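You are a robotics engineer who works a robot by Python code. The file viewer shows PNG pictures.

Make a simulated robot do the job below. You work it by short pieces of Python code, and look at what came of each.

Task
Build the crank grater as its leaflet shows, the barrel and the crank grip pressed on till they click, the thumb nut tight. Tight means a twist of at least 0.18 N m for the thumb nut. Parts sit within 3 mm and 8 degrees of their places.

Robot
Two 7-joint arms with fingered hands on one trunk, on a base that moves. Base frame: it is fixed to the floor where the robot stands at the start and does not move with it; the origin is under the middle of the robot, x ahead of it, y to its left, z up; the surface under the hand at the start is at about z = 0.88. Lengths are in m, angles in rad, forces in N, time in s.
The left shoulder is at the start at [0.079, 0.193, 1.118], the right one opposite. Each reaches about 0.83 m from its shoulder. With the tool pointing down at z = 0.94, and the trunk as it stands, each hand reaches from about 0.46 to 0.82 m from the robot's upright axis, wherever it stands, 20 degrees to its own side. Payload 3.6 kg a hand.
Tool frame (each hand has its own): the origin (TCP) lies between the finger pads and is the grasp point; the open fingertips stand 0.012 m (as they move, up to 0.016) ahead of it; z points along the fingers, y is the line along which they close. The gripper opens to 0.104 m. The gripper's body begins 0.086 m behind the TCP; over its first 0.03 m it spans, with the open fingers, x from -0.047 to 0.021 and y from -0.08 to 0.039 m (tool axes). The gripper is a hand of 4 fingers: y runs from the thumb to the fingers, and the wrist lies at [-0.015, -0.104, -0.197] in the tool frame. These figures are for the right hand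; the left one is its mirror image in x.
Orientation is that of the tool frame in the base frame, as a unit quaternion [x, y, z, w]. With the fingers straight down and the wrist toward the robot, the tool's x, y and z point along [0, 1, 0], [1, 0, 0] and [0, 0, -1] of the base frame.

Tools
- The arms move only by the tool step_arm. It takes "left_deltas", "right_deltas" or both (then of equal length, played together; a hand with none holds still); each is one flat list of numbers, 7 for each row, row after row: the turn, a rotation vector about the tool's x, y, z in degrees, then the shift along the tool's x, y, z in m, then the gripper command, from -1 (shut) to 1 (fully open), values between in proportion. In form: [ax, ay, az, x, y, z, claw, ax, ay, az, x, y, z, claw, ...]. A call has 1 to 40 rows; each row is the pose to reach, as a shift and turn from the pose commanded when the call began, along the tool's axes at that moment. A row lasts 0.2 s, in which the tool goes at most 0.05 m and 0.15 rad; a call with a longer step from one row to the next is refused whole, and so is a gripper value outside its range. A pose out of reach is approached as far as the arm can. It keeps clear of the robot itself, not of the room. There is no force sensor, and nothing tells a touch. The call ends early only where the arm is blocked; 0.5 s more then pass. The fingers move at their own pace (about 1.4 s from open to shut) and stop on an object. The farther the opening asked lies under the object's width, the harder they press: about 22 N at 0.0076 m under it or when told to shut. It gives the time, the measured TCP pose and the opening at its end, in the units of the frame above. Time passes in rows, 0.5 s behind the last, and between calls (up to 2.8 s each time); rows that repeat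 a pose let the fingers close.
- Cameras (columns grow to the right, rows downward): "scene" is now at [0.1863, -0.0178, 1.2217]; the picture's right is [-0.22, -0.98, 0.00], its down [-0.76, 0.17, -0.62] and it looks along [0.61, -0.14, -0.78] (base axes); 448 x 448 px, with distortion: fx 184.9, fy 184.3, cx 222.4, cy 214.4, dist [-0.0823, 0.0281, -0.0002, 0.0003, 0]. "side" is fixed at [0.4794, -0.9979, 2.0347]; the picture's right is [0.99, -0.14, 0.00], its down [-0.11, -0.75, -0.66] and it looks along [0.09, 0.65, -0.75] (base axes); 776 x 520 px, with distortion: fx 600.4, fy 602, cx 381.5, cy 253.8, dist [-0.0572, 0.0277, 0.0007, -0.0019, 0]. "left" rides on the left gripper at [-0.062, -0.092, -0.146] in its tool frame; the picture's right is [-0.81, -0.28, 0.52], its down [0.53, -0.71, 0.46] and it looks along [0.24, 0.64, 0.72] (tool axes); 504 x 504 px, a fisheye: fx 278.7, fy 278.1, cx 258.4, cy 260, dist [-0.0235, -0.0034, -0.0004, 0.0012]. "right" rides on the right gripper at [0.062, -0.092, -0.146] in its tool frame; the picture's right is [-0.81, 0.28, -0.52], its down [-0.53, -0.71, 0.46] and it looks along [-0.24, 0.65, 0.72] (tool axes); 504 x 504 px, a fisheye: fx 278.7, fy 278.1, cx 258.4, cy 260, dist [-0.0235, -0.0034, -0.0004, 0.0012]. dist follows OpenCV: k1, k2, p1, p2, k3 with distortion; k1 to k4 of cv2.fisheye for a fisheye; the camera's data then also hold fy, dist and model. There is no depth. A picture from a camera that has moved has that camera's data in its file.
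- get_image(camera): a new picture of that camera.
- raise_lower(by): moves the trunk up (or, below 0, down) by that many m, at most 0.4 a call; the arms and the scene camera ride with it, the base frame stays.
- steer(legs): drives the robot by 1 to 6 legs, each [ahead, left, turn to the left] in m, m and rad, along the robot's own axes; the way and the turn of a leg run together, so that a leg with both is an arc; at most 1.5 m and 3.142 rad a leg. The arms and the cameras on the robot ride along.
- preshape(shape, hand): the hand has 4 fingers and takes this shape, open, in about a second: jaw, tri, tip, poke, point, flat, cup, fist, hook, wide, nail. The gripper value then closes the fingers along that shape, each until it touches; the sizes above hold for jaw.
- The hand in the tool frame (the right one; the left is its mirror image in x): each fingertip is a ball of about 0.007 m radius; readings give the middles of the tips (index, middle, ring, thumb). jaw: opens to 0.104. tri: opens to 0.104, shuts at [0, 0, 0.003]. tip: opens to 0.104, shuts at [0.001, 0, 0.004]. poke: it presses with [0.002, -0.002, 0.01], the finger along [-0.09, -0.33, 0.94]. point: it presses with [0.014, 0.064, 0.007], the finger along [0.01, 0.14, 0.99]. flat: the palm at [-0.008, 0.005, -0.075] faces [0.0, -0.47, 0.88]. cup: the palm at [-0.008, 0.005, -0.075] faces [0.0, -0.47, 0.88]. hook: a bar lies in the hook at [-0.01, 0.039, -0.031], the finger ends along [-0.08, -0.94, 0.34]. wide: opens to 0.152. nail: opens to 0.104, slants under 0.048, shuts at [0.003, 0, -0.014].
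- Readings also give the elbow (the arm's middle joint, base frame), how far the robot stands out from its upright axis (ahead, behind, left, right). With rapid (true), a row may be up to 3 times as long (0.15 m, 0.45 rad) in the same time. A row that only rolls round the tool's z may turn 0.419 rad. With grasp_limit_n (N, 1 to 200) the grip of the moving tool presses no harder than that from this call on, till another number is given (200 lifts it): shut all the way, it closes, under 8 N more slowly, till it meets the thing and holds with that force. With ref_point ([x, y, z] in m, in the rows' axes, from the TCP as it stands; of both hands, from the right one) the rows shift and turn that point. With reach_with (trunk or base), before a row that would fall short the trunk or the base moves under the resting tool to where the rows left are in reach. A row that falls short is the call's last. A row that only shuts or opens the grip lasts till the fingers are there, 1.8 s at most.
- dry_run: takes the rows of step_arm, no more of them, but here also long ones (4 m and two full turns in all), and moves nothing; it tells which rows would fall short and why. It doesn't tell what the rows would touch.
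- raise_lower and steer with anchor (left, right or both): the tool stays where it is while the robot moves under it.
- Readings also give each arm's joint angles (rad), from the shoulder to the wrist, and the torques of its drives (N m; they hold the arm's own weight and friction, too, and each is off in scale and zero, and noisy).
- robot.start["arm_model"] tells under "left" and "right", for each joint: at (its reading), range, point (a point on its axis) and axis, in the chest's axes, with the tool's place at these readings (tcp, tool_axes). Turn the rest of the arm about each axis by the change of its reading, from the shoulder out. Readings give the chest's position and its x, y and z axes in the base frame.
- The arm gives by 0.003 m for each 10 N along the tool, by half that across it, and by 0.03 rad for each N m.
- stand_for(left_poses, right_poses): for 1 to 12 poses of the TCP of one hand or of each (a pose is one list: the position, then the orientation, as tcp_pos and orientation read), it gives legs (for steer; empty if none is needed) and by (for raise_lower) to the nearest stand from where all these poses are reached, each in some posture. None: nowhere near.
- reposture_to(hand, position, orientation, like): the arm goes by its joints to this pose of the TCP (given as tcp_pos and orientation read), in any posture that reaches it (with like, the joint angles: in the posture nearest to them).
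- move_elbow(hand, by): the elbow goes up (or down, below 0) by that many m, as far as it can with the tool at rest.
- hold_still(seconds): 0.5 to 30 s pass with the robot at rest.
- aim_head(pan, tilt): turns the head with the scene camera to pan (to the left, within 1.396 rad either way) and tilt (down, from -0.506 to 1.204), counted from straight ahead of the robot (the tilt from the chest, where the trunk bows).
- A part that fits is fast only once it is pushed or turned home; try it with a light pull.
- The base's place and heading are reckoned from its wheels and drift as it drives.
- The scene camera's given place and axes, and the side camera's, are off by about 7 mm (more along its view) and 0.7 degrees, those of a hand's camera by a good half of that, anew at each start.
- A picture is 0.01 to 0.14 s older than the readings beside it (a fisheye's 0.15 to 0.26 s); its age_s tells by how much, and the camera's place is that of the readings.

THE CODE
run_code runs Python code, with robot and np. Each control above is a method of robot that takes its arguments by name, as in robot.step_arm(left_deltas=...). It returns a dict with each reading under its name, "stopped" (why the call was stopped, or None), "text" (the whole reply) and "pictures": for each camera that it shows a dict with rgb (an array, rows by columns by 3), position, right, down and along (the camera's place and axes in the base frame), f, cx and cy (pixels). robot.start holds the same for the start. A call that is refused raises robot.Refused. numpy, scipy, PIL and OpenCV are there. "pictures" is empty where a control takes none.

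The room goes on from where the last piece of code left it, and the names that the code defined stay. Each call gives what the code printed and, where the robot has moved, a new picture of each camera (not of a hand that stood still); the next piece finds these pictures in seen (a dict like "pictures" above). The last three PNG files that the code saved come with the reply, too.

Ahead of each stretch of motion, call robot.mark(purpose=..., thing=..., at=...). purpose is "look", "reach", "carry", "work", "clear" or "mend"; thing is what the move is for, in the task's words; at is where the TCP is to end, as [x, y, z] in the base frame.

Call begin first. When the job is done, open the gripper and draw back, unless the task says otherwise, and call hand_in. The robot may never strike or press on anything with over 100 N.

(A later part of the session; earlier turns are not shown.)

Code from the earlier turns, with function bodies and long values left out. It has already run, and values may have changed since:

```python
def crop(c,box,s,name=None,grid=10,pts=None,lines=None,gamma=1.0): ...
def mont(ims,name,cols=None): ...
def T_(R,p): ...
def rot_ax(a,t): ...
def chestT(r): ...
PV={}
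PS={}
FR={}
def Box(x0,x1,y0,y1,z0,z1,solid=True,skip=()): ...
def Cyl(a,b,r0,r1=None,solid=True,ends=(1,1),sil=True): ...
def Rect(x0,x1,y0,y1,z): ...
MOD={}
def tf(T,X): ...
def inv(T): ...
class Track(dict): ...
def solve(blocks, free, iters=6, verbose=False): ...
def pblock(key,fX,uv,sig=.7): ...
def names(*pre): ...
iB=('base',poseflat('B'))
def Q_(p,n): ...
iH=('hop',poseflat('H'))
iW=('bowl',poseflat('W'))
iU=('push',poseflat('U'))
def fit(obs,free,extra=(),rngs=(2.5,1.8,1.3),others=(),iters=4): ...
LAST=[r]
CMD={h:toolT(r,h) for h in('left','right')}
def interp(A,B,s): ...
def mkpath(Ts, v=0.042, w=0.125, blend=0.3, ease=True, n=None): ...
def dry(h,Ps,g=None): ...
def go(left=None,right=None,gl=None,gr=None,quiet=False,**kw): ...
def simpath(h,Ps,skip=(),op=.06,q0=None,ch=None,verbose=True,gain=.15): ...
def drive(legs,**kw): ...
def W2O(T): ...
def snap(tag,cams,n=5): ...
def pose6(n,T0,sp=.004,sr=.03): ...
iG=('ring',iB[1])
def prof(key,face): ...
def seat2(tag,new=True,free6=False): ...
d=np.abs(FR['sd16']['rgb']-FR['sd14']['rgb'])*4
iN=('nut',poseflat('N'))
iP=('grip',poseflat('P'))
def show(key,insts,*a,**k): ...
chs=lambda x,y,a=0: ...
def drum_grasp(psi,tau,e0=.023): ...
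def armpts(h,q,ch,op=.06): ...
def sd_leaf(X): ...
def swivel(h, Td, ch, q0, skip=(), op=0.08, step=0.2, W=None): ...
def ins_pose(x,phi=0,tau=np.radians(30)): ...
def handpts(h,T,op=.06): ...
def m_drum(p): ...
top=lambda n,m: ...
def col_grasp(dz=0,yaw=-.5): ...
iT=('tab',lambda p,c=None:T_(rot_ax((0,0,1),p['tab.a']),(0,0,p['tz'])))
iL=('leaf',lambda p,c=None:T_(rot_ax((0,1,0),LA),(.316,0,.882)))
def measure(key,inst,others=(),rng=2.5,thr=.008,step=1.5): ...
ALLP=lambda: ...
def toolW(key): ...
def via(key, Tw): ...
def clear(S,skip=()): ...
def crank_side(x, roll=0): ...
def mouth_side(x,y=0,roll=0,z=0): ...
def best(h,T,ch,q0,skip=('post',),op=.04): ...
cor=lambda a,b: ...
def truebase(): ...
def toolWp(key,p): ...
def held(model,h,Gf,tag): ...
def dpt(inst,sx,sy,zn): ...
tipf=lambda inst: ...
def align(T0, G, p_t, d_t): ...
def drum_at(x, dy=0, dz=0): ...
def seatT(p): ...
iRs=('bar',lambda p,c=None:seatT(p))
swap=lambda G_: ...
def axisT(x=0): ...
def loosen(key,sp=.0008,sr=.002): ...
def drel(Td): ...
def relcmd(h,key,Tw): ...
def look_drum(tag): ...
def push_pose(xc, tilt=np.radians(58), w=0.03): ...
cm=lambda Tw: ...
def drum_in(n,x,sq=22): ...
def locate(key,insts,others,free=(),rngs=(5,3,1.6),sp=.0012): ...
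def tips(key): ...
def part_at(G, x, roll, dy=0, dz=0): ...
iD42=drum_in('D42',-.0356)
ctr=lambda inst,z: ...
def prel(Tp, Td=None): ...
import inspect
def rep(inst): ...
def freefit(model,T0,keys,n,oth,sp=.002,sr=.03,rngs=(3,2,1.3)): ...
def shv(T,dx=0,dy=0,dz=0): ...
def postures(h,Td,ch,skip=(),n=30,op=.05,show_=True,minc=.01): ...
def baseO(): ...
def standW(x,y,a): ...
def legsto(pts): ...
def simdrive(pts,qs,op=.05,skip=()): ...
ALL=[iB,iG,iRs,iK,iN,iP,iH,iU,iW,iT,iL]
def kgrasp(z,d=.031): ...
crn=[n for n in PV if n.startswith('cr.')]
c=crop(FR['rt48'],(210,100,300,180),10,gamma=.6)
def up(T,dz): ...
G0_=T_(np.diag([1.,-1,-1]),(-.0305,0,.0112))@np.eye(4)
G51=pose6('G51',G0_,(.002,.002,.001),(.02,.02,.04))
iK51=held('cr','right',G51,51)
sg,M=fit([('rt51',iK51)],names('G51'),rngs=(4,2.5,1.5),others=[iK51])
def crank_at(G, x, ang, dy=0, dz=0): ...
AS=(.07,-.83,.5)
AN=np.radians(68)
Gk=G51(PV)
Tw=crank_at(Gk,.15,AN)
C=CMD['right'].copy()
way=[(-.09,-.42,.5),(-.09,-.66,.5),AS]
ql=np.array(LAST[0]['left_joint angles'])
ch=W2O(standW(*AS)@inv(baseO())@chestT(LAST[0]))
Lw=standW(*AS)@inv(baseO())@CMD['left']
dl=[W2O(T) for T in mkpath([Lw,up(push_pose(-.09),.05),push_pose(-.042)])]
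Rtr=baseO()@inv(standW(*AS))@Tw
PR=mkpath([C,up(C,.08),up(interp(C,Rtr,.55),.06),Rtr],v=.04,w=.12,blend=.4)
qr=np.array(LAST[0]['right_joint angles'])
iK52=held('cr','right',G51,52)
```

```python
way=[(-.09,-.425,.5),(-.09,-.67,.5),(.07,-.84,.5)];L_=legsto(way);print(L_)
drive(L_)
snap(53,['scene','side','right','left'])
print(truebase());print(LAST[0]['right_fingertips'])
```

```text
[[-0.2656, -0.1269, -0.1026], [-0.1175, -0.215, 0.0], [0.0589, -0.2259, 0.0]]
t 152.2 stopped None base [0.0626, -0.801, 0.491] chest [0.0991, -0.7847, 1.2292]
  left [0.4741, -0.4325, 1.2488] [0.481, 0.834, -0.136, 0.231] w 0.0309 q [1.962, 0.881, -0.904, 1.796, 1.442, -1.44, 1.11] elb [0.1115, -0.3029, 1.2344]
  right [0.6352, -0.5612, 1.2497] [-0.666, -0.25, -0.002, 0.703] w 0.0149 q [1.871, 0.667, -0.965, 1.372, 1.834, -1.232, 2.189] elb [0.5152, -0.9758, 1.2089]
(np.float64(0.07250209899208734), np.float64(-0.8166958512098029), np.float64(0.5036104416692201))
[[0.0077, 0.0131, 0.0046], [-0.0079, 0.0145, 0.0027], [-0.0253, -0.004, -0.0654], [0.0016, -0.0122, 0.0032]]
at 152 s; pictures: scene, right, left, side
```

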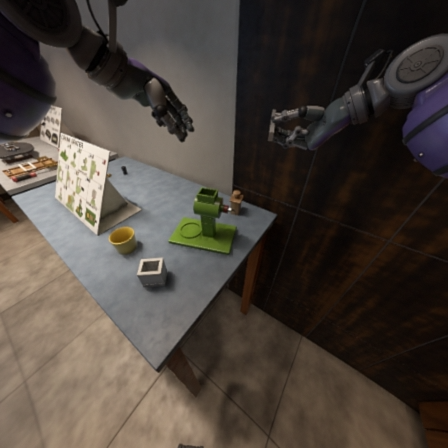

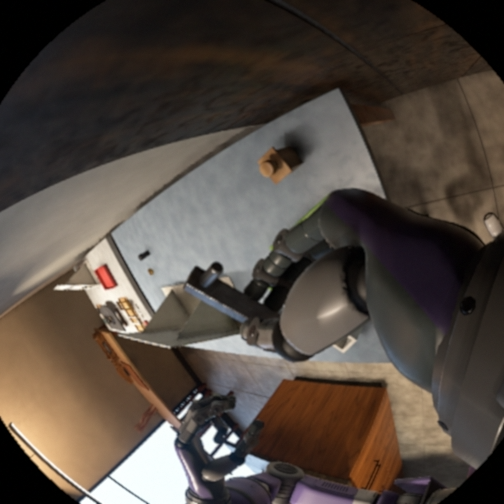

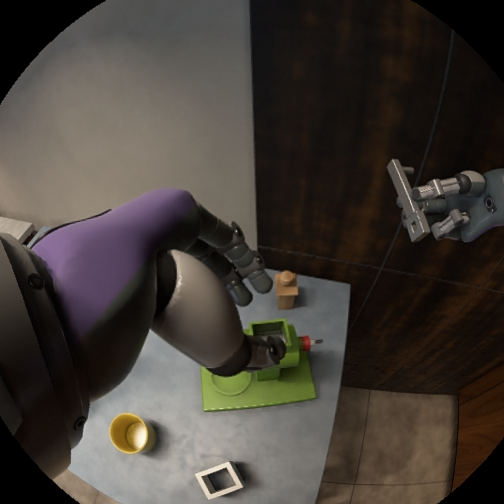

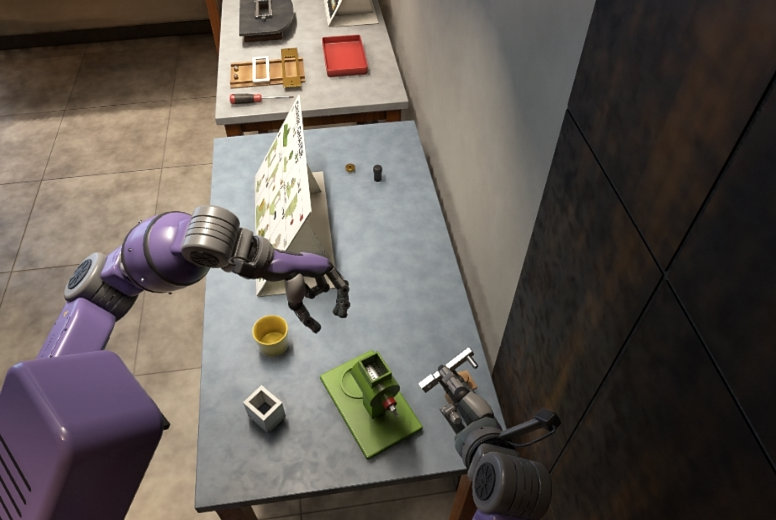

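```python
ALL=[iB,iG,iRs,iN,iP,iH,iU,iW,iT,iL]
sg,M=fit([('sc53',i) for i in(iB,iRs,iT,iH,iW,iL)]+[('lf53',i) for i in(iB,iT,iH,iW,iU)]+[('rt53',i) for i in(iT,iU)],names('s9'),rngs=(10,7,5,3,1.5),others=ALL)
print([round(PV[n],4) for n in names('s9')],truebase())
locate('lf53',[iB,iG,iT,iH,iW,iU],ALL);locate('sc53',[iB,iRs,iT,iH,iW,iL],ALL)
def m_cr(p):
    q=Q_(p,'cr')  # origin under the hole, x toward the pin
    return [Box(-q('hx'),q('hx'),-q('hy'),q('hy'),0,q('hh')),Rect(-q('sq'),q('sq'),-q('sq'),q('sq'),q('hh')),Box(q('hx')*.99,q('L'),-q('w'),q('w'),0,q('h')),Cyl((q('pl'),0,q('h')),(q('pl'),0,q('ph')),q('pr'))]
a=show('lf53',ALL[:3]+[iH,iW,iU],(100,250,360,504),4,others=ALL);b=show('sc53',ALL[:3]+[iH,iW,iU],(100,170,280,300),5,others=ALL)
mont([a,b],'m53.png')
```

```text
[np.float64(-0.0009), np.float64(-0.0126), np.float64(0.0162), np.float64(-0.0003)] (np.float64(0.07314991715167071), np.float64(-0.8214275076636111), np.float64(0.5072086590431574))
at 152 s; pictures: none, as the robot has not moved
```

```python
def m_cr(p):
    q=Q_(p,'cr')  # origin under the hole, x toward the pin
    return [Box(-q('hx'),q('hx'),-q('hy'),q('hy'),0,q('hh')),Rect(-q('sq'),q('sq'),-q('sq'),q('sq'),q('hh')+1e-5),Box(q('hx'),q('L'),-q('w'),q('w'),0,q('h')),Cyl((q('pl'),0,q('h')),(q('pl'),0,q('ph')),q('pr')),Rect(-q('sq'),q('sq'),-q('sq'),q('sq'),-1e-5)]
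MOD['cr']=m_cr
PV['cr.pr']=.0034;PS['cr.pr']=(.0035,.0003)
G53=pose6('G53',G51(PV),(.001,.001,.001),(.02,.02,.02));iK53=held('cr','right',G53,53)
loosen('rt53',.0015,.002)
sg,M=fit([('rt53',iK53),('lf53',iK53),('sd53',iK53),('rt53',iT),('rt53',iU)],names('G53')+names('rt53'),rngs=(3,2,1.5),others=[iK53]);print(G53(PV).round(4),{k:round(v,4) for k,v in sg.items()})
mont([show('rt53',[iK53],(170,245,300,360),5),show('lf53',[iK53],None,600),show('sd53',[iK53],None,600)],'m53b.png')
Gk=G53(PV)
TL=via('lf53',push_pose(-.052));CL=CMD['left'].copy()
PL=mkpath([CL,shv(TL,-.03,0,.08),TL],v=.035,blend=.4)
TR=W2O(crank_at(Gk,.105,AN));C=CMD['right'].copy()
PR=mkpath([C,shv(TR,.03,0,.04),TR],v=.035,blend=.4)
n=max(len(PL),len(PR));PL=mkpath([CL,shv(TL,-.03,0,.08),TL],blend=.4,n=n);PR=mkpath([C,shv(TR,.03,0,.04),TR],blend=.4,n=n)
simpath('left',PL,gain=0,skip=('post',));simpath('right',PR,gain=0,skip=('post',))
go(left=PL,right=PR)
snap(54,['left','right','scene','side'],n=7)
```

```text
[[ 0.9998 -0.0217  0.0032 -0.0296]
 [-0.0218 -0.9993  0.0303 -0.0013]
 [ 0.0025 -0.0304 -0.9995  0.0103]
 [ 0.      0.      0.      1.    ]] {'rt53.r0': np.float64(0.0008), 'rt53.t0': np.float64(0.0004), 'rt53.r1': np.float64(0.0009), 'rt53.t1': np.float64(0.0004), 'rt53.r2': np.float64(0.0014), 'rt53.t2': np.float64(0.0005), 'G53.r0': np.float64(0.0094), 'G53.t0': np.float64(0.0002), 'G53.r1': np.float64(0.0041), 'G53.t1': np.float64(0.0004), 'G53.r2': np.float64(0.0051), 'G53.t2': np.float64(0.0005)}
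left 10 rows; err 0.0 lim (0.6, 6, 0) {} end q [ 1.51  0.89 -1.04  1.63  1.22 -0.94  0.88] elbow [ 0.095 -0.312  1.138]
right 10 rows; err 0.0 lim (0.8, 6, 0) {} end q [ 1.46  0.63 -1.07  1.43  1.69 -0.85  2.02] elbow [ 0.493 -0.979  1.101]
left t 154.5 pos [0.5286, -0.3717, 1.0168] off(tool,mm) [0.6 0.5 0.3] deg [ 0.22  0.12 -0.01] w 0.0309 q [1.504, 0.887, -1.021, 1.627, 1.218, -0.948, 0.876] elb [0.0972, -0.3146, 1.1373] chest [0.0991, -0.7828, 1.228]
right t 154.5 pos [0.6116, -0.5237, 1.0262] off(tool,mm) [-2.3 -4.   2. ] deg [0.13 0.19 0.16] w 0.0155 q [1.445, 0.632, -1.052, 1.44, 1.67, -0.857, 2.033] elb [0.4917, -0.9818, 1.0982] chest [0.0991, -0.7828, 1.228]
at 155 s; pictures: scene, right, left, side, m53b.png
```

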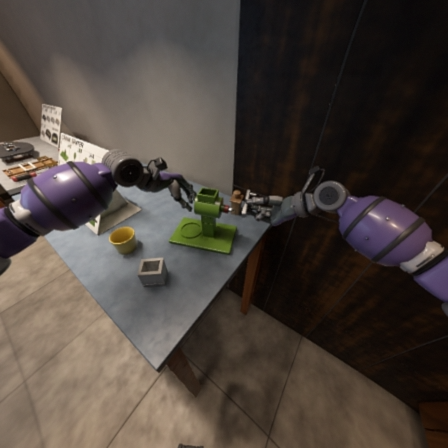

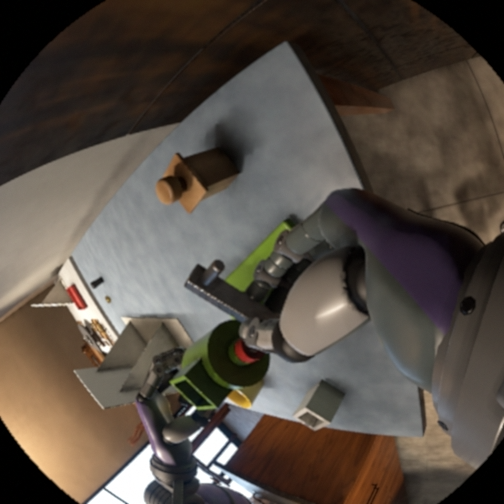

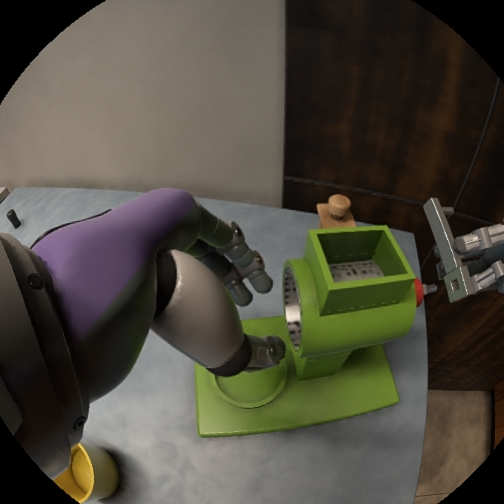

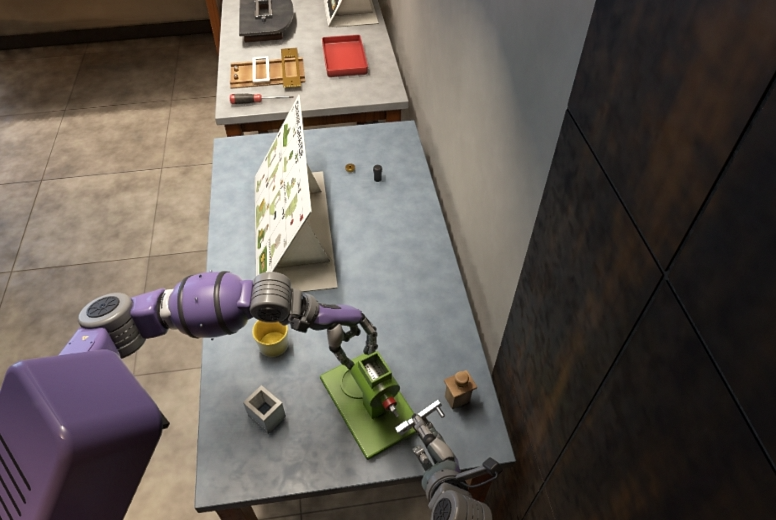

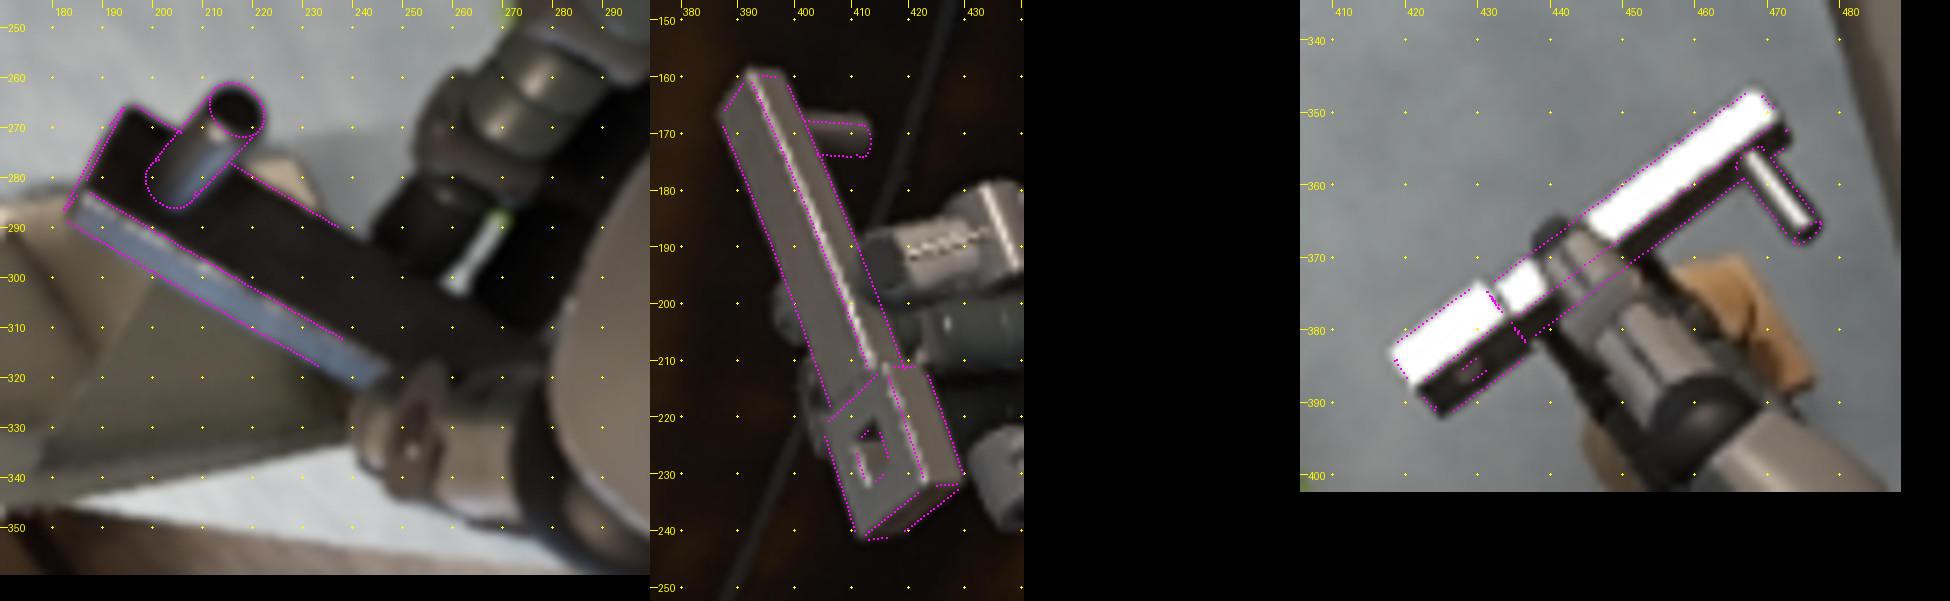

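```python
iC=('col',pose6('Cs',axisT(.0502)@T_(np.array([[0,0,1.],[1,0,0],[0,1,0]]),(.0,.0003,-.0012)),.001,.02))
iK54=held('cr','right',G53,54);iD54=drum_in('D54',-.0349,22);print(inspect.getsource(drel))
oth=[iRs,iB,iG,iC,iD54,iK54,iU]
locate('lf54',[iRs,iB,iG,iT,iU],oth);locate('rt54',[iRs,iU,iT,iH],oth)
def krep(inst):
    T=inv(axisT())@inst[1](PV);return 'hole',(T[:3,3]*1e3).round(2),'tilt',np.degrees(T[1:3,2]).round(2),'ang',np.degrees(np.arctan2(T[1,0],T[2,0])).round(1)
print(krep(iK54),tips('lf54'))
sg,M=fit([(k,i) for k in('lf54','sd54') for i in(iD54,iC)],names('D54')+names('Cs'),rngs=(2,1.5,1.2),others=oth);print(drel(iD54),sg['D54.r2'],rep(iC))
a=show('lf54',[iK54,iD54,iC],(405,255,475,315),12,others=oth,gamma=.7);b=crop(FR['lf54'],(405,255,475,315),12,gamma=.7)
c=show('sd54',[iK54,iD54,iC],(372,388,424,438),15,others=oth,gamma=.8);d=crop(FR['sd54'],(372,388,424,438),15,gamma=.8)
mont([a,b,c,d],'m54.png',2)
```

```text
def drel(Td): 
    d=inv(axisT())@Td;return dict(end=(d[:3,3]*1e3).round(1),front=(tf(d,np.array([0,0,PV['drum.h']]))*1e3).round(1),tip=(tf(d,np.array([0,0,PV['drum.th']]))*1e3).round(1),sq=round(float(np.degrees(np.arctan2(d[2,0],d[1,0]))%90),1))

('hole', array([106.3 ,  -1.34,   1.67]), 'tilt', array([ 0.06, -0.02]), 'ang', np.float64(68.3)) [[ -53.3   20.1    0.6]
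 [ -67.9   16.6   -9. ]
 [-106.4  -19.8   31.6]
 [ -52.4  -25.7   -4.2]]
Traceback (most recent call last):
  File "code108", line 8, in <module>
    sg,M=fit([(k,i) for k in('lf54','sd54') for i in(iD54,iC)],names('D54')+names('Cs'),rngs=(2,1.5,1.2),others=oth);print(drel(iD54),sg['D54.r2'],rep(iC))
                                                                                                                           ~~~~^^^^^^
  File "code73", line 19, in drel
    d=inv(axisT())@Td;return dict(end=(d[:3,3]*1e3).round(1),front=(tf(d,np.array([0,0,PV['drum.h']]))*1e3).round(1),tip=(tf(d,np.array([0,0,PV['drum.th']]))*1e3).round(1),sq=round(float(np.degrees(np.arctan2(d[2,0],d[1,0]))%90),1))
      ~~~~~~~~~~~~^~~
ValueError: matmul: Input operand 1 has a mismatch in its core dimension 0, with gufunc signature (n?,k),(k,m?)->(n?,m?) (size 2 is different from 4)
at 155 s; pictures: none, as the robot has not moved
```

```python
print(drel(iD54[1](PV)),sg['D54.r2'],rep(iC),drel(iD42[1](PV)))
a=show('lf54',[iK54,iD54,iC],(405,255,475,315),12,others=oth,gamma=.7);b=crop(FR['lf54'],(405,255,475,315),12,gamma=.7)
c=show('sd54',[iK54,iD54,iC],(372,388,424,438),15,others=oth,gamma=.8);d=crop(FR['sd54'],(372,388,424,438),15,gamma=.8)
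mont([a,b,c,d],'m54.png',2)
mont([crop(FR['lf45'],(265,235,385,345),7),crop(FR['lf54'],(278,232,398,342),7)],'m54b.png')
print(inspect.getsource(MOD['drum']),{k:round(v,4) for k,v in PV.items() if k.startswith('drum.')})
```

```text
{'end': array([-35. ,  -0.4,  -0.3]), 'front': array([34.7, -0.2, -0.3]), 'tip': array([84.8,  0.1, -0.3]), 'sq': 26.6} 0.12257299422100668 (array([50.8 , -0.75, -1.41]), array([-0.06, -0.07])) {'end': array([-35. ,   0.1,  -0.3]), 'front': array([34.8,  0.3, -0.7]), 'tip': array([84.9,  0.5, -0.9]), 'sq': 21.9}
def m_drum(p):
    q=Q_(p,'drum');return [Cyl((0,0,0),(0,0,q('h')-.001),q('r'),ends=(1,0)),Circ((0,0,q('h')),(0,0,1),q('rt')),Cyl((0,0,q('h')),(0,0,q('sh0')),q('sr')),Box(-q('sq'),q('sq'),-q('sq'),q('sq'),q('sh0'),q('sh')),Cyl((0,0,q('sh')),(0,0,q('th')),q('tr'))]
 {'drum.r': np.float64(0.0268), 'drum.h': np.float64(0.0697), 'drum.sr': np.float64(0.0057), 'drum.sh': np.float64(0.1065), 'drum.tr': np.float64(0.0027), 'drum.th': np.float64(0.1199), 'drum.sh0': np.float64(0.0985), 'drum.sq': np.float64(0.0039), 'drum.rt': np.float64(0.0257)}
at 155 s; pictures: m54.png, m54b.png
```

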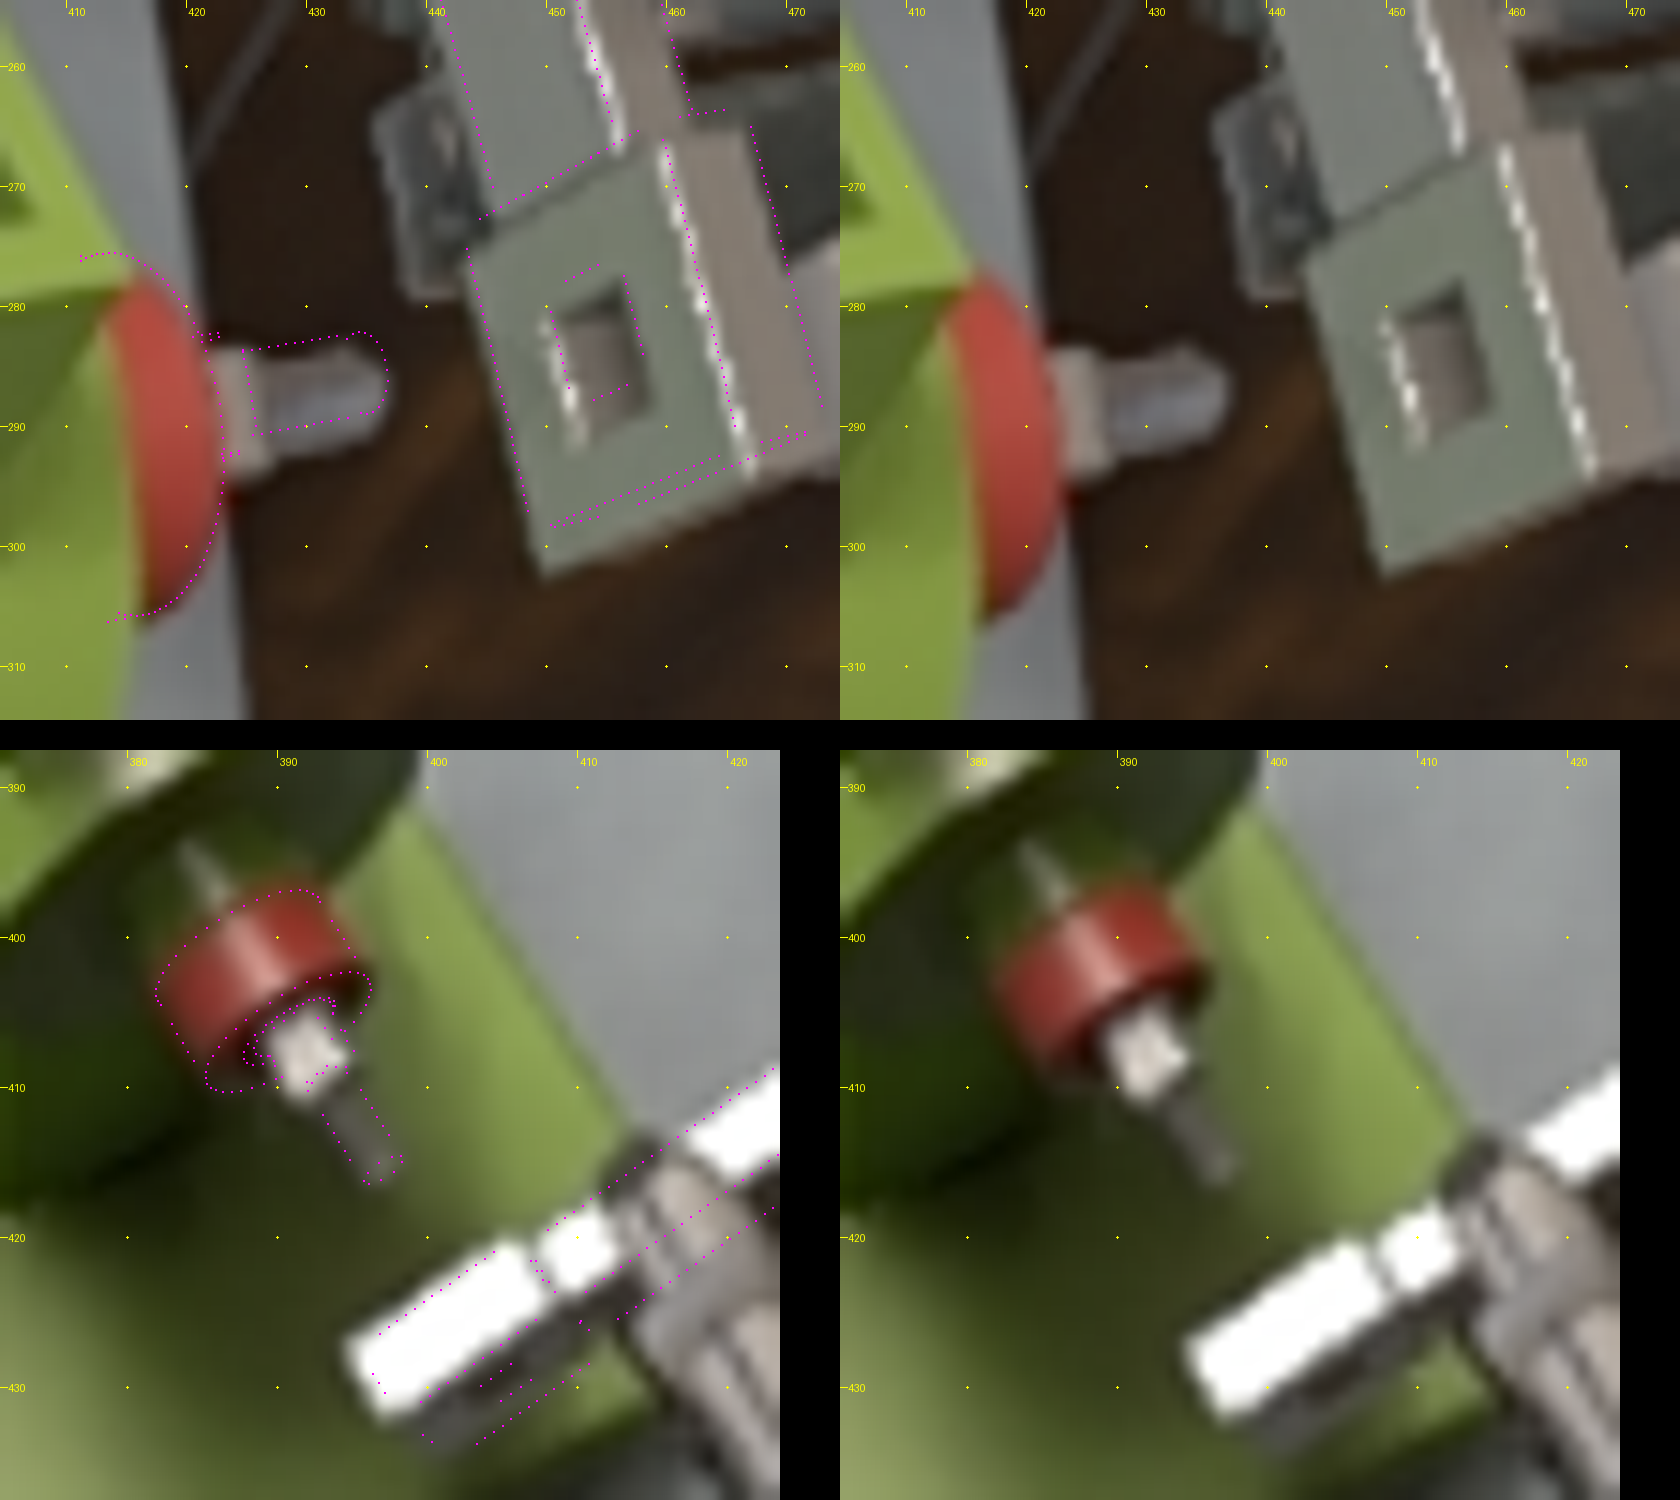

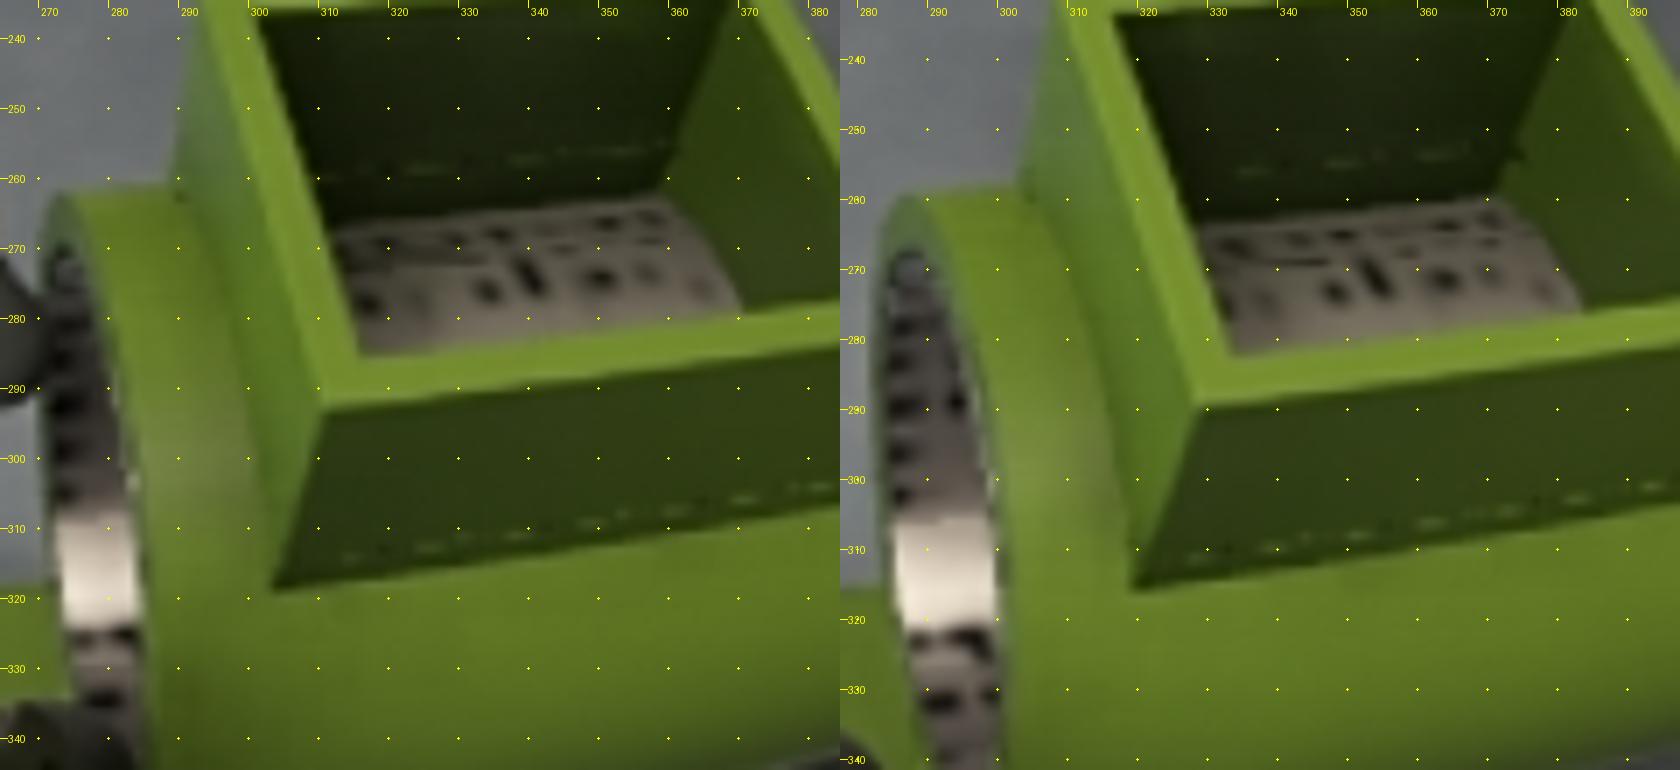

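```python
print([n for n in PV if n.startswith(('seat','Rs','S.'))],iRs)
t=Track(PV);seatT(t);print({n:(round(PV[n],4),PS[n]) for n in t.used})
```

```text
['seat.z', 'seat.y', 'seat.x', 'seat.r0', 'seat.r1', 'seat.r2'] ('bar', <function <lambda> at 0x7f955141cf40>)
{'seat.r2': (np.float64(-0.0091), (0.0, 0.006)), 'B.y': (np.float64(-0.4369), (-0.4335, 0.02)), 'seat.y': (np.float64(-0.0001), (0, 0.0006)), 'seat.r1': (np.float64(0.021), (0.0, 0.006)), 'tz': (np.float64(0.8798), (0.88, 0.01)), 'seat.r0': (np.float64(-0.0081), (0.0, 0.006)), 'seat.z': (np.float64(0.0788), (0.079, 0.003)), 'B.x': (np.float64(0.553), (0.547, 0.02)), 'B.a': (np.float64(-1.1954), (-1.184, 0.1)), 'seat.x': (np.float64(0.0002), (0.0, 0.001))}
at 155 s; pictures: none, as the robot has not moved
```

```python
seatn=['seat.x','seat.y','seat.z','seat.r0','seat.r1','seat.r2']
for n in seatn: PS[n]=(PV[n],.0004 if n[5]!='r' else .008)
def jointfit(tag,iKh,gname,iD,dname,extra_free=(),rngs=(2.5,1.8,1.3),cams=('lf','rt','sd','sc')):
    o=[iRs,iB,iG,iC,iD,iKh,iU];obs=[];fr=[]
    for c in cams:
        k=c+str(tag);loosen(k,.0012 if c in('lf','rt') else .0005,.002 if c in('lf','rt') else .0006);fr+=names(k)
        obs+=[(k,i) for i in(iRs,iB,iC,iD,iKh,iU,iT)]+([(k,iG)] if c=='lf' else [])+([(k,iH)] if c!='lf' else [])
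    sg,M=fit(obs,fr+seatn+names(gname)+names(dname)+names('Cs')+list(extra_free),rngs=rngs,others=o);return sg,o
G54=pose6('G54',G53(PV),.001,.015);iK54=held('cr','right',G54,54)
for n in crn: PS[n]=(PV[n],.0004)
sg,oth=jointfit(54,iK54,'G54',iD54,'D54',extra_free=['cr.hx','cr.hy','cr.hh','cr.sq','cr.L','cr.pl','cr.h'])
print(krep(iK54),drel(iD54[1](PV)),rep(iC),{n:round(PV[n],4) for n in seatn+crn});print(G54(PV).round(4),[round(PV[n]*1e3,1) for n in names('rt54')+names('lf54')])
a=show('lf54',[iK54,iD54,iC,iRs],(405,255,475,315),12,others=oth,gamma=.7);b=show('rt54',[iK54,iRs,iC],(160,250,290,415),5,others=oth,gamma=.7)
c=show('sd54',[iK54,iD54,iC],(372,388,424,438),15,others=oth,gamma=.8);d=show('sc54',[iK54,iD54,iC,iRs],(205,185,255,230),16,others=oth,gamma=.8)
mont([a,b,c,d],'m54c.png',2)
```

```text
('hole', array([105.54,  -1.9 ,   1.94]), 'tilt', array([ 0.43, -0.11]), 'ang', np.float64(70.0)) {'end': array([-34.7,  -0.2,  -0.7]), 'front': array([35. ,  0.3, -0.4]), 'tip': array([85.1,  0.7, -0.1]), 'sq': 18.5} (array([50.59, -0.06, -0.71]), array([0.35, 0.22])) {'seat.x': np.float64(0.0), 'seat.y': np.float64(-0.0004), 'seat.z': np.float64(0.0792), 'seat.r0': np.float64(-0.0101), 'seat.r1': np.float64(0.027), 'seat.r2': np.float64(-0.0095), 'cr.hx': np.float64(0.0114), 'cr.hy': np.float64(0.0117), 'cr.hh': np.float64(0.0097), 'cr.sq': np.float64(0.0045), 'cr.L': np.float64(0.0796), 'cr.w': np.float64(0.0073), 'cr.h': np.float64(0.0091), 'cr.pl': np.float64(0.0702), 'cr.pr': 0.0034, 'cr.ph': np.float64(0.0287)}
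[[ 0.9999  0.0111  0.0065 -0.0301]
 [ 0.0108 -0.9991  0.0398 -0.0015]
 [ 0.0069 -0.0398 -0.9992  0.011 ]
 [ 0.      0.      0.      1.    ]] [np.float64(-0.3), np.float64(1.0), np.float64(2.5), np.float64(-1.5), np.float64(1.3), np.float64(-1.7), np.float64(6.1), np.float64(2.0), np.float64(-0.8), np.float64(0.5), np.float64(0.9), np.float64(0.6)]
at 155 s; pictures: m54c.png
```

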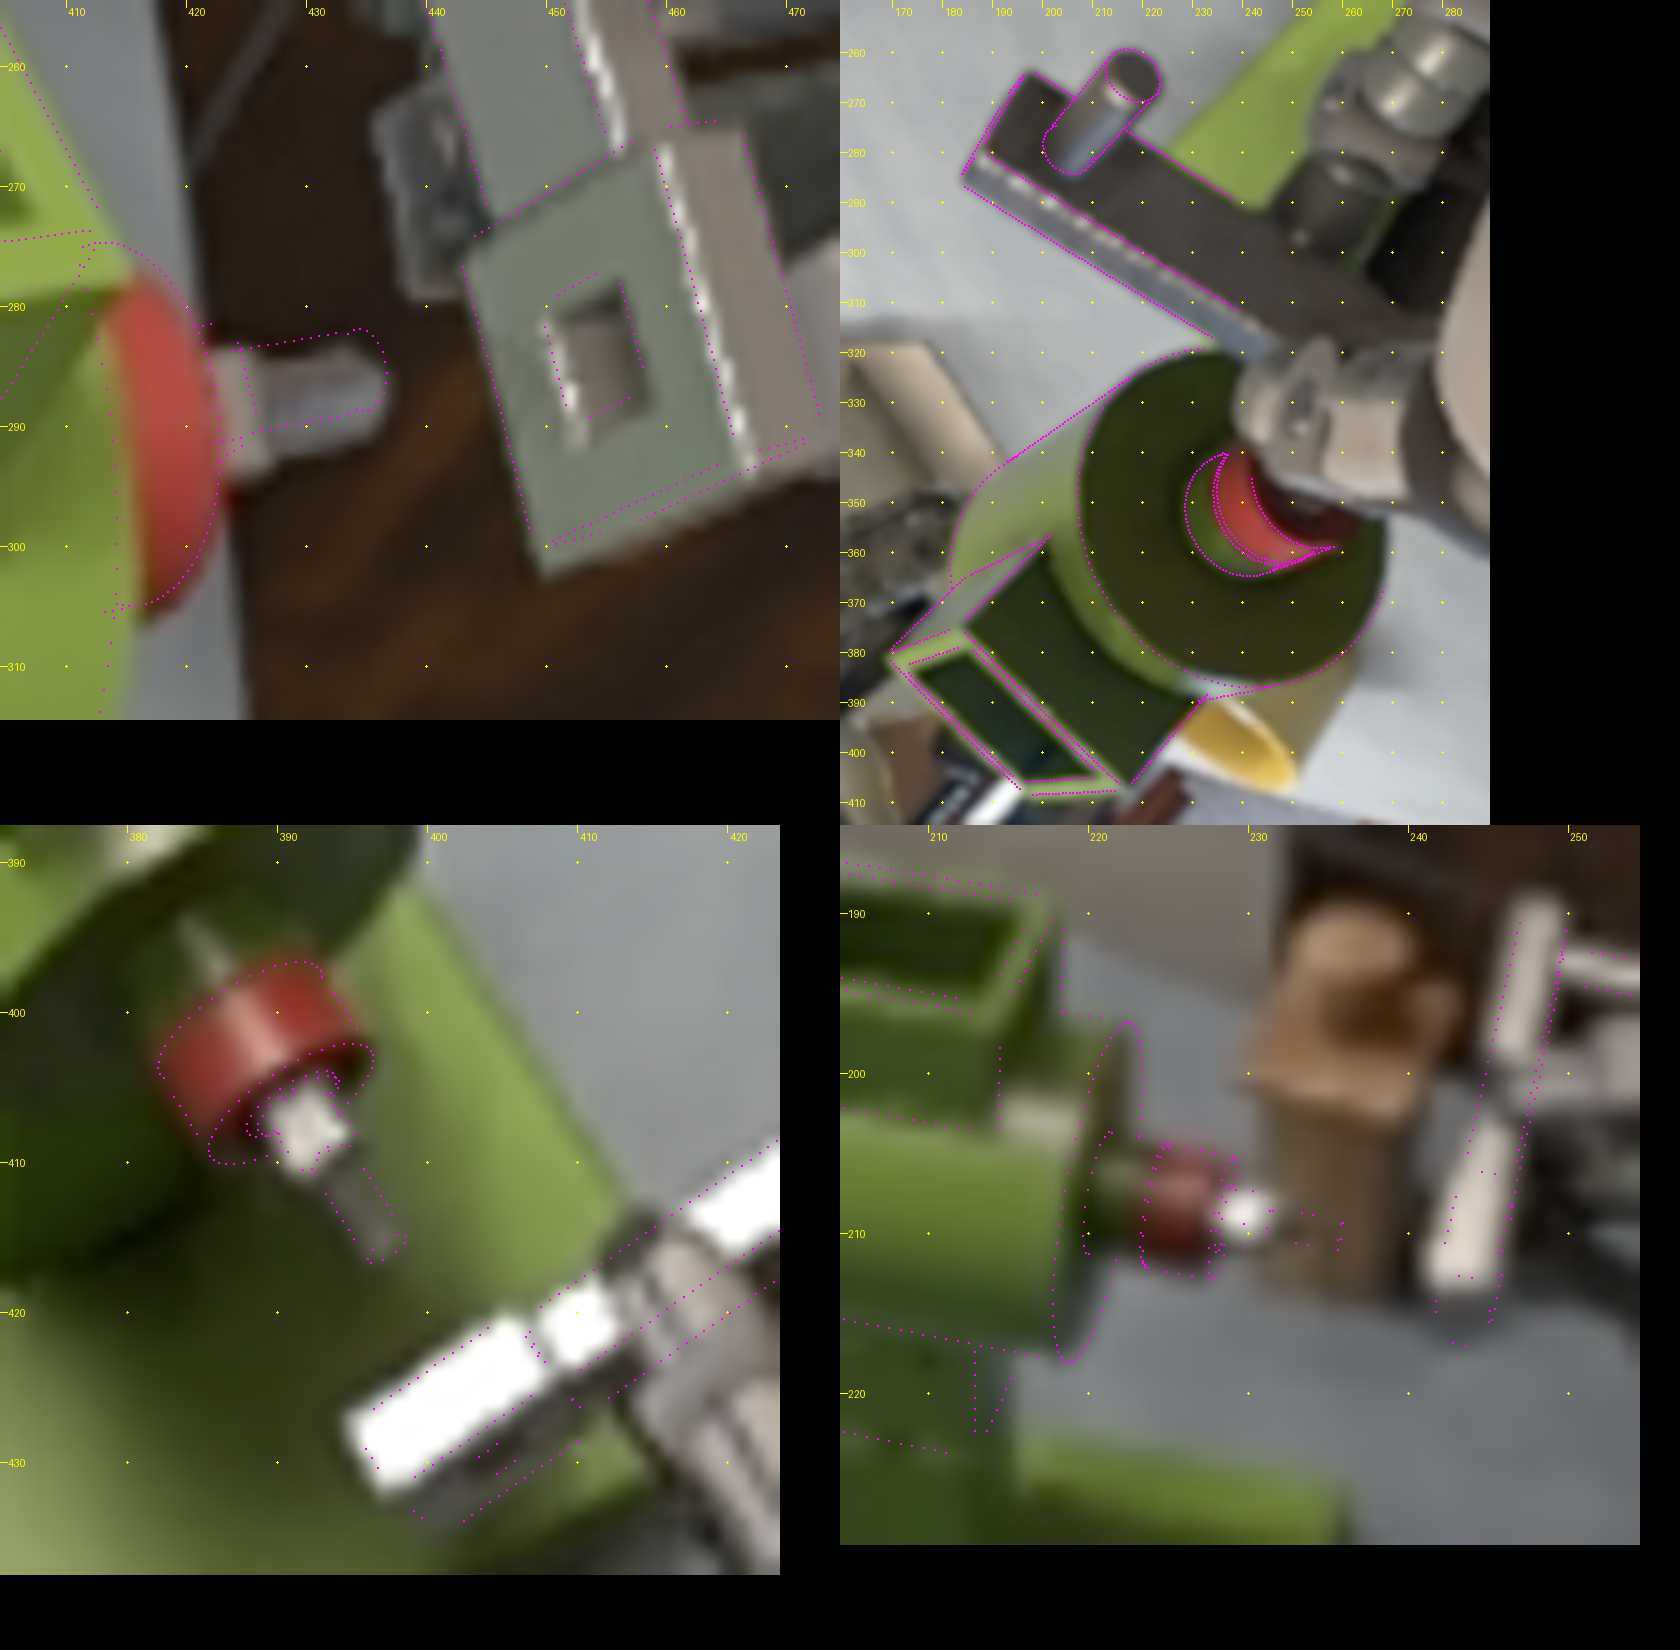

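```python
for n in seatn: PV[n]=PS[n][0]
for n in names('lf54'): PV[n]=0.
a=show('lf54',[iRs,iB,iG,iU,iT,iC,iD54],(185,185,480,445),5,others=oth,gamma=.8);a.save('l54.png')
print({k:round(v,4) for k,v in PV.items() if k.startswith('bar.')})
```

```text
{'bar.fx': np.float64(0.0201), 'bar.fy': np.float64(0.0167), 'bar.H': np.float64(0.0575), 'bar.R': np.float64(0.0323), 'bar.x0': np.float64(-0.0349), 'bar.x1': np.float64(0.0393), 'bar.cx0': np.float64(-0.0258), 'bar.cx1': np.float64(0.0257), 'bar.cy': np.float64(0.0207), 'bar.ct': np.float64(0.1073), 'bar.cw': np.float64(0.0038), 'bar.br': np.float64(0.0117), 'bar.bx': np.float64(0.0502), 'bar.ri': np.float64(0.0273), 'bar.hr': np.float64(0.0051)}
at 155 s; pictures: l54.png
```

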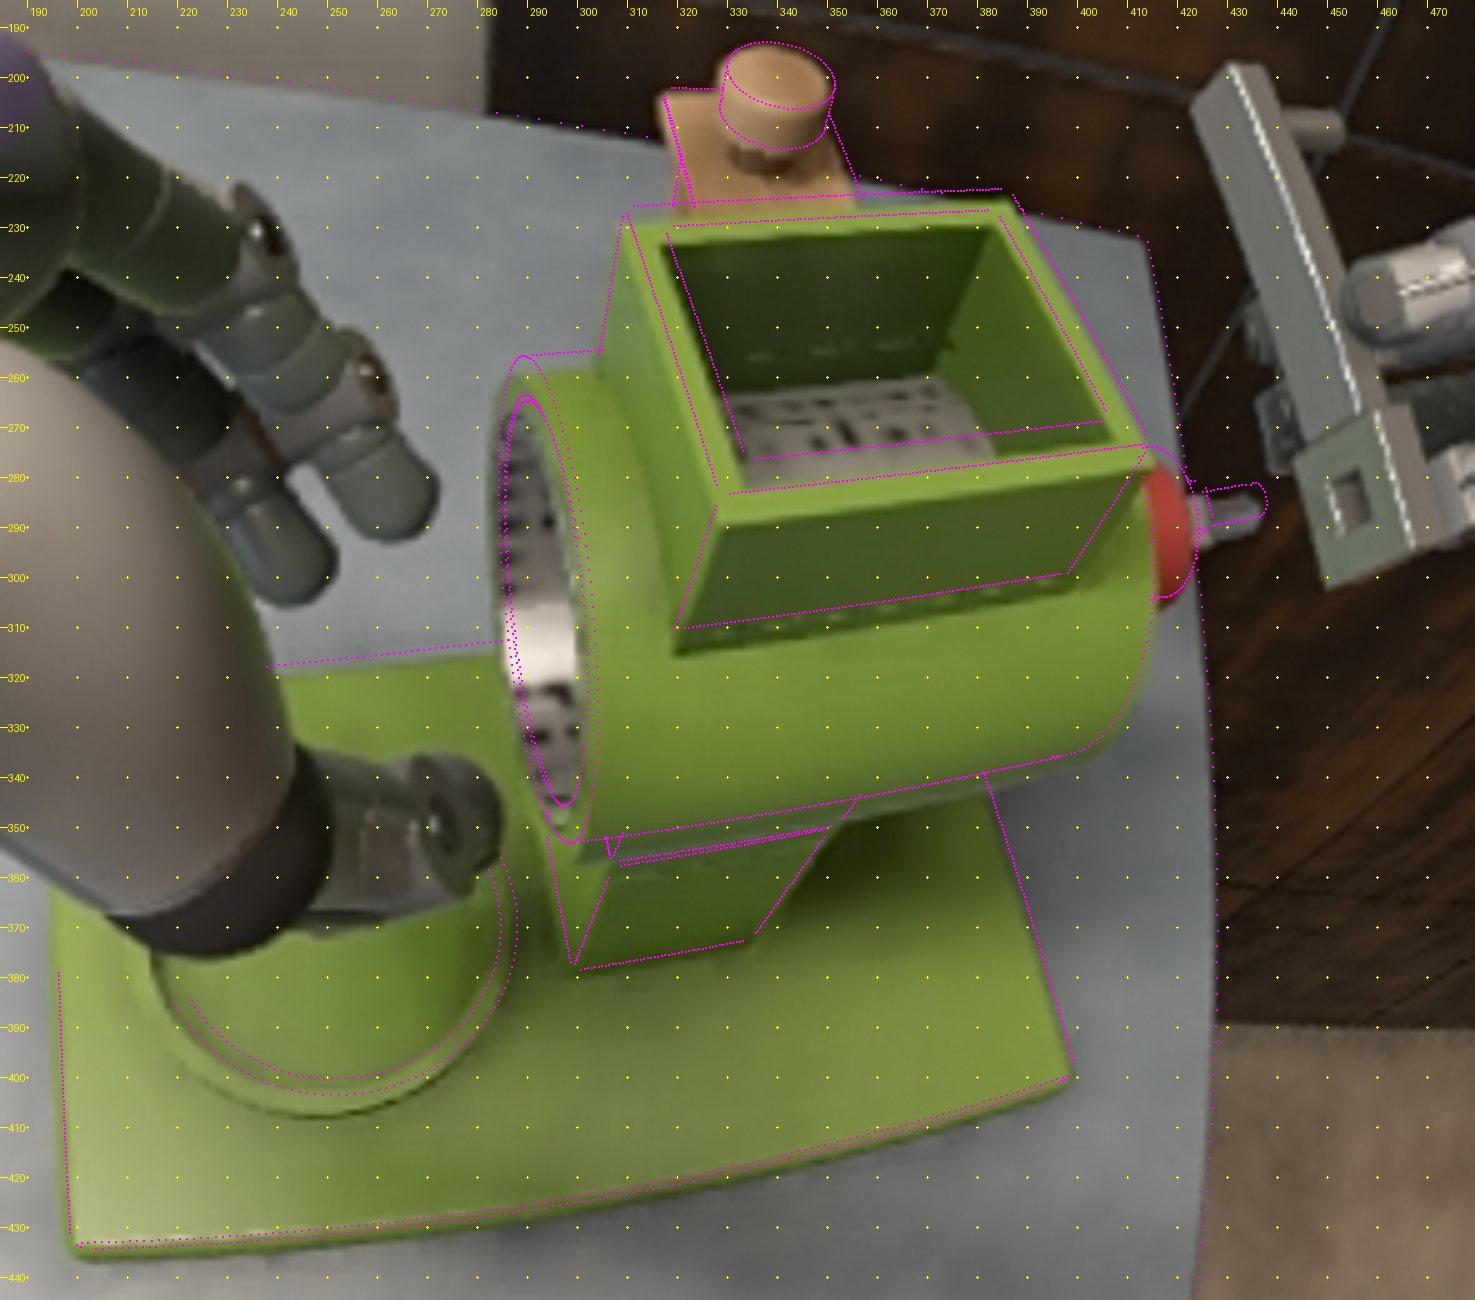

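```python
def chute(sx,sy): return lambda p:tf(seatT(p),np.array([[p['bar.cx1'] if sx>0 else p['bar.cx0'],sy*p['bar.cy'],p['bar.ct']]]))
loosen('lf54',.003,.003)
solve([pblock('lf54',chute(sx,sy),uv) for sx,sy,uv in((-1,-1,(328.5,289.5)),(1,-1,(413,278.5)),(-1,1,(308.5,229.5)),(1,1,(385.5,224.5)))],names('lf54'))
locate('lf54',[iRs,iB,iG,iT,iU],oth,rngs=(2.5,1.8,1.3),sp=.003);print([round(PV[n]*1e3,1) for n in names('lf54')])
def jointfit(tag,iKh,gname,iD,dname,extra_free=(),rngs=(2.5,1.8,1.3),cams=('lf','rt','sd','sc'),more=()):
    o=[iRs,iB,iG,iC,iD,iKh,iU]+list(more);obs=[];fr=[]
    for c in cams:
        k=c+str(tag);loosen(k,.0025 if c in('lf','rt') else .0007,.0025 if c in('lf','rt') else .0008);fr+=names(k)
        obs+=[(k,i) for i in[iRs,iB,iC,iD,iKh,iU,iT]+list(more)]+([(k,iG)] if c=='lf' else [])+([(k,iH)] if c!='lf' else [])
    sg,M=fit(obs,fr+seatn+names(gname)+names(dname)+names('Cs')+list(extra_free),rngs=rngs,others=o);return sg,o
for n in names('D54')+names('Cs'): PV[n]=0.
sg,oth=jointfit(54,iK54,'G54',iD54,'D54',extra_free=['cr.hx','cr.hy','cr.hh','cr.sq','cr.L','cr.pl','cr.h'])
print(krep(iK54),drel(iD54[1](PV)),rep(iC),{n:round(PV[n],4) for n in seatn+crn});print(G54(PV).round(4),[round(PV[n]*1e3,1) for n in names('rt54')+names('lf54')],tips('lf54'))
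a=show('lf54',[iK54,iD54,iC,iRs],(405,255,475,315),12,others=oth,gamma=.7);b=show('lf54',[iRs,iB,iG,iU,iT,iC,iD54,iK54],(185,185,480,445),2.8,others=oth,gamma=.8)
mont([a,b],'m54d.png',2)
```

```text
[np.float64(-1.9), np.float64(0.4), np.float64(5.5), np.float64(-2.8), np.float64(2.1), np.float64(3.1)]
('hole', array([105.42,  -2.64,   2.12]), 'tilt', array([0.3 , 0.07]), 'ang', np.float64(70.9)) {'end': array([-34.7,   0.5,  -1.2]), 'front': array([35. ,  0.5, -0.9]), 'tip': array([85.2,  0.5, -0.7]), 'sq': 21.7} (array([50.34,  0.14, -0.72]), array([-0.34,  0.25])) {'seat.x': np.float64(0.0001), 'seat.y': np.float64(-0.0003), 'seat.z': np.float64(0.0792), 'seat.r0': np.float64(0.0008), 'seat.r1': np.float64(0.0284), 'seat.r2': np.float64(0.0006), 'cr.hx': np.float64(0.0116), 'cr.hy': np.float64(0.0122), 'cr.hh': np.float64(0.0096), 'cr.sq': np.float64(0.0044), 'cr.L': np.float64(0.0796), 'cr.w': np.float64(0.0073), 'cr.h': np.float64(0.0091), 'cr.pl': np.float64(0.0701), 'cr.pr': 0.0034, 'cr.ph': np.float64(0.0287)}
[[ 0.9998  0.016   0.0147 -0.0301]
 [ 0.0154 -0.9991  0.0406 -0.0014]
 [ 0.0153 -0.0404 -0.9991  0.0112]
 [ 0.      0.      0.      1.    ]] [np.float64(0.0), np.float64(1.4), np.float64(2.0), np.float64(-1.3), np.float64(0.5), np.float64(-2.0), np.float64(0.9), np.float64(1.8), np.float64(1.7), np.float64(-1.9), np.float64(3.4), np.float64(2.3)] [[ -52.5   23.5   -0.4]
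 [ -67.1   20.   -10.1]
 [-106.2  -15.3   30.8]
 [ -52.1  -22.4   -4.6]]
at 155 s; pictures: m54d.png
```

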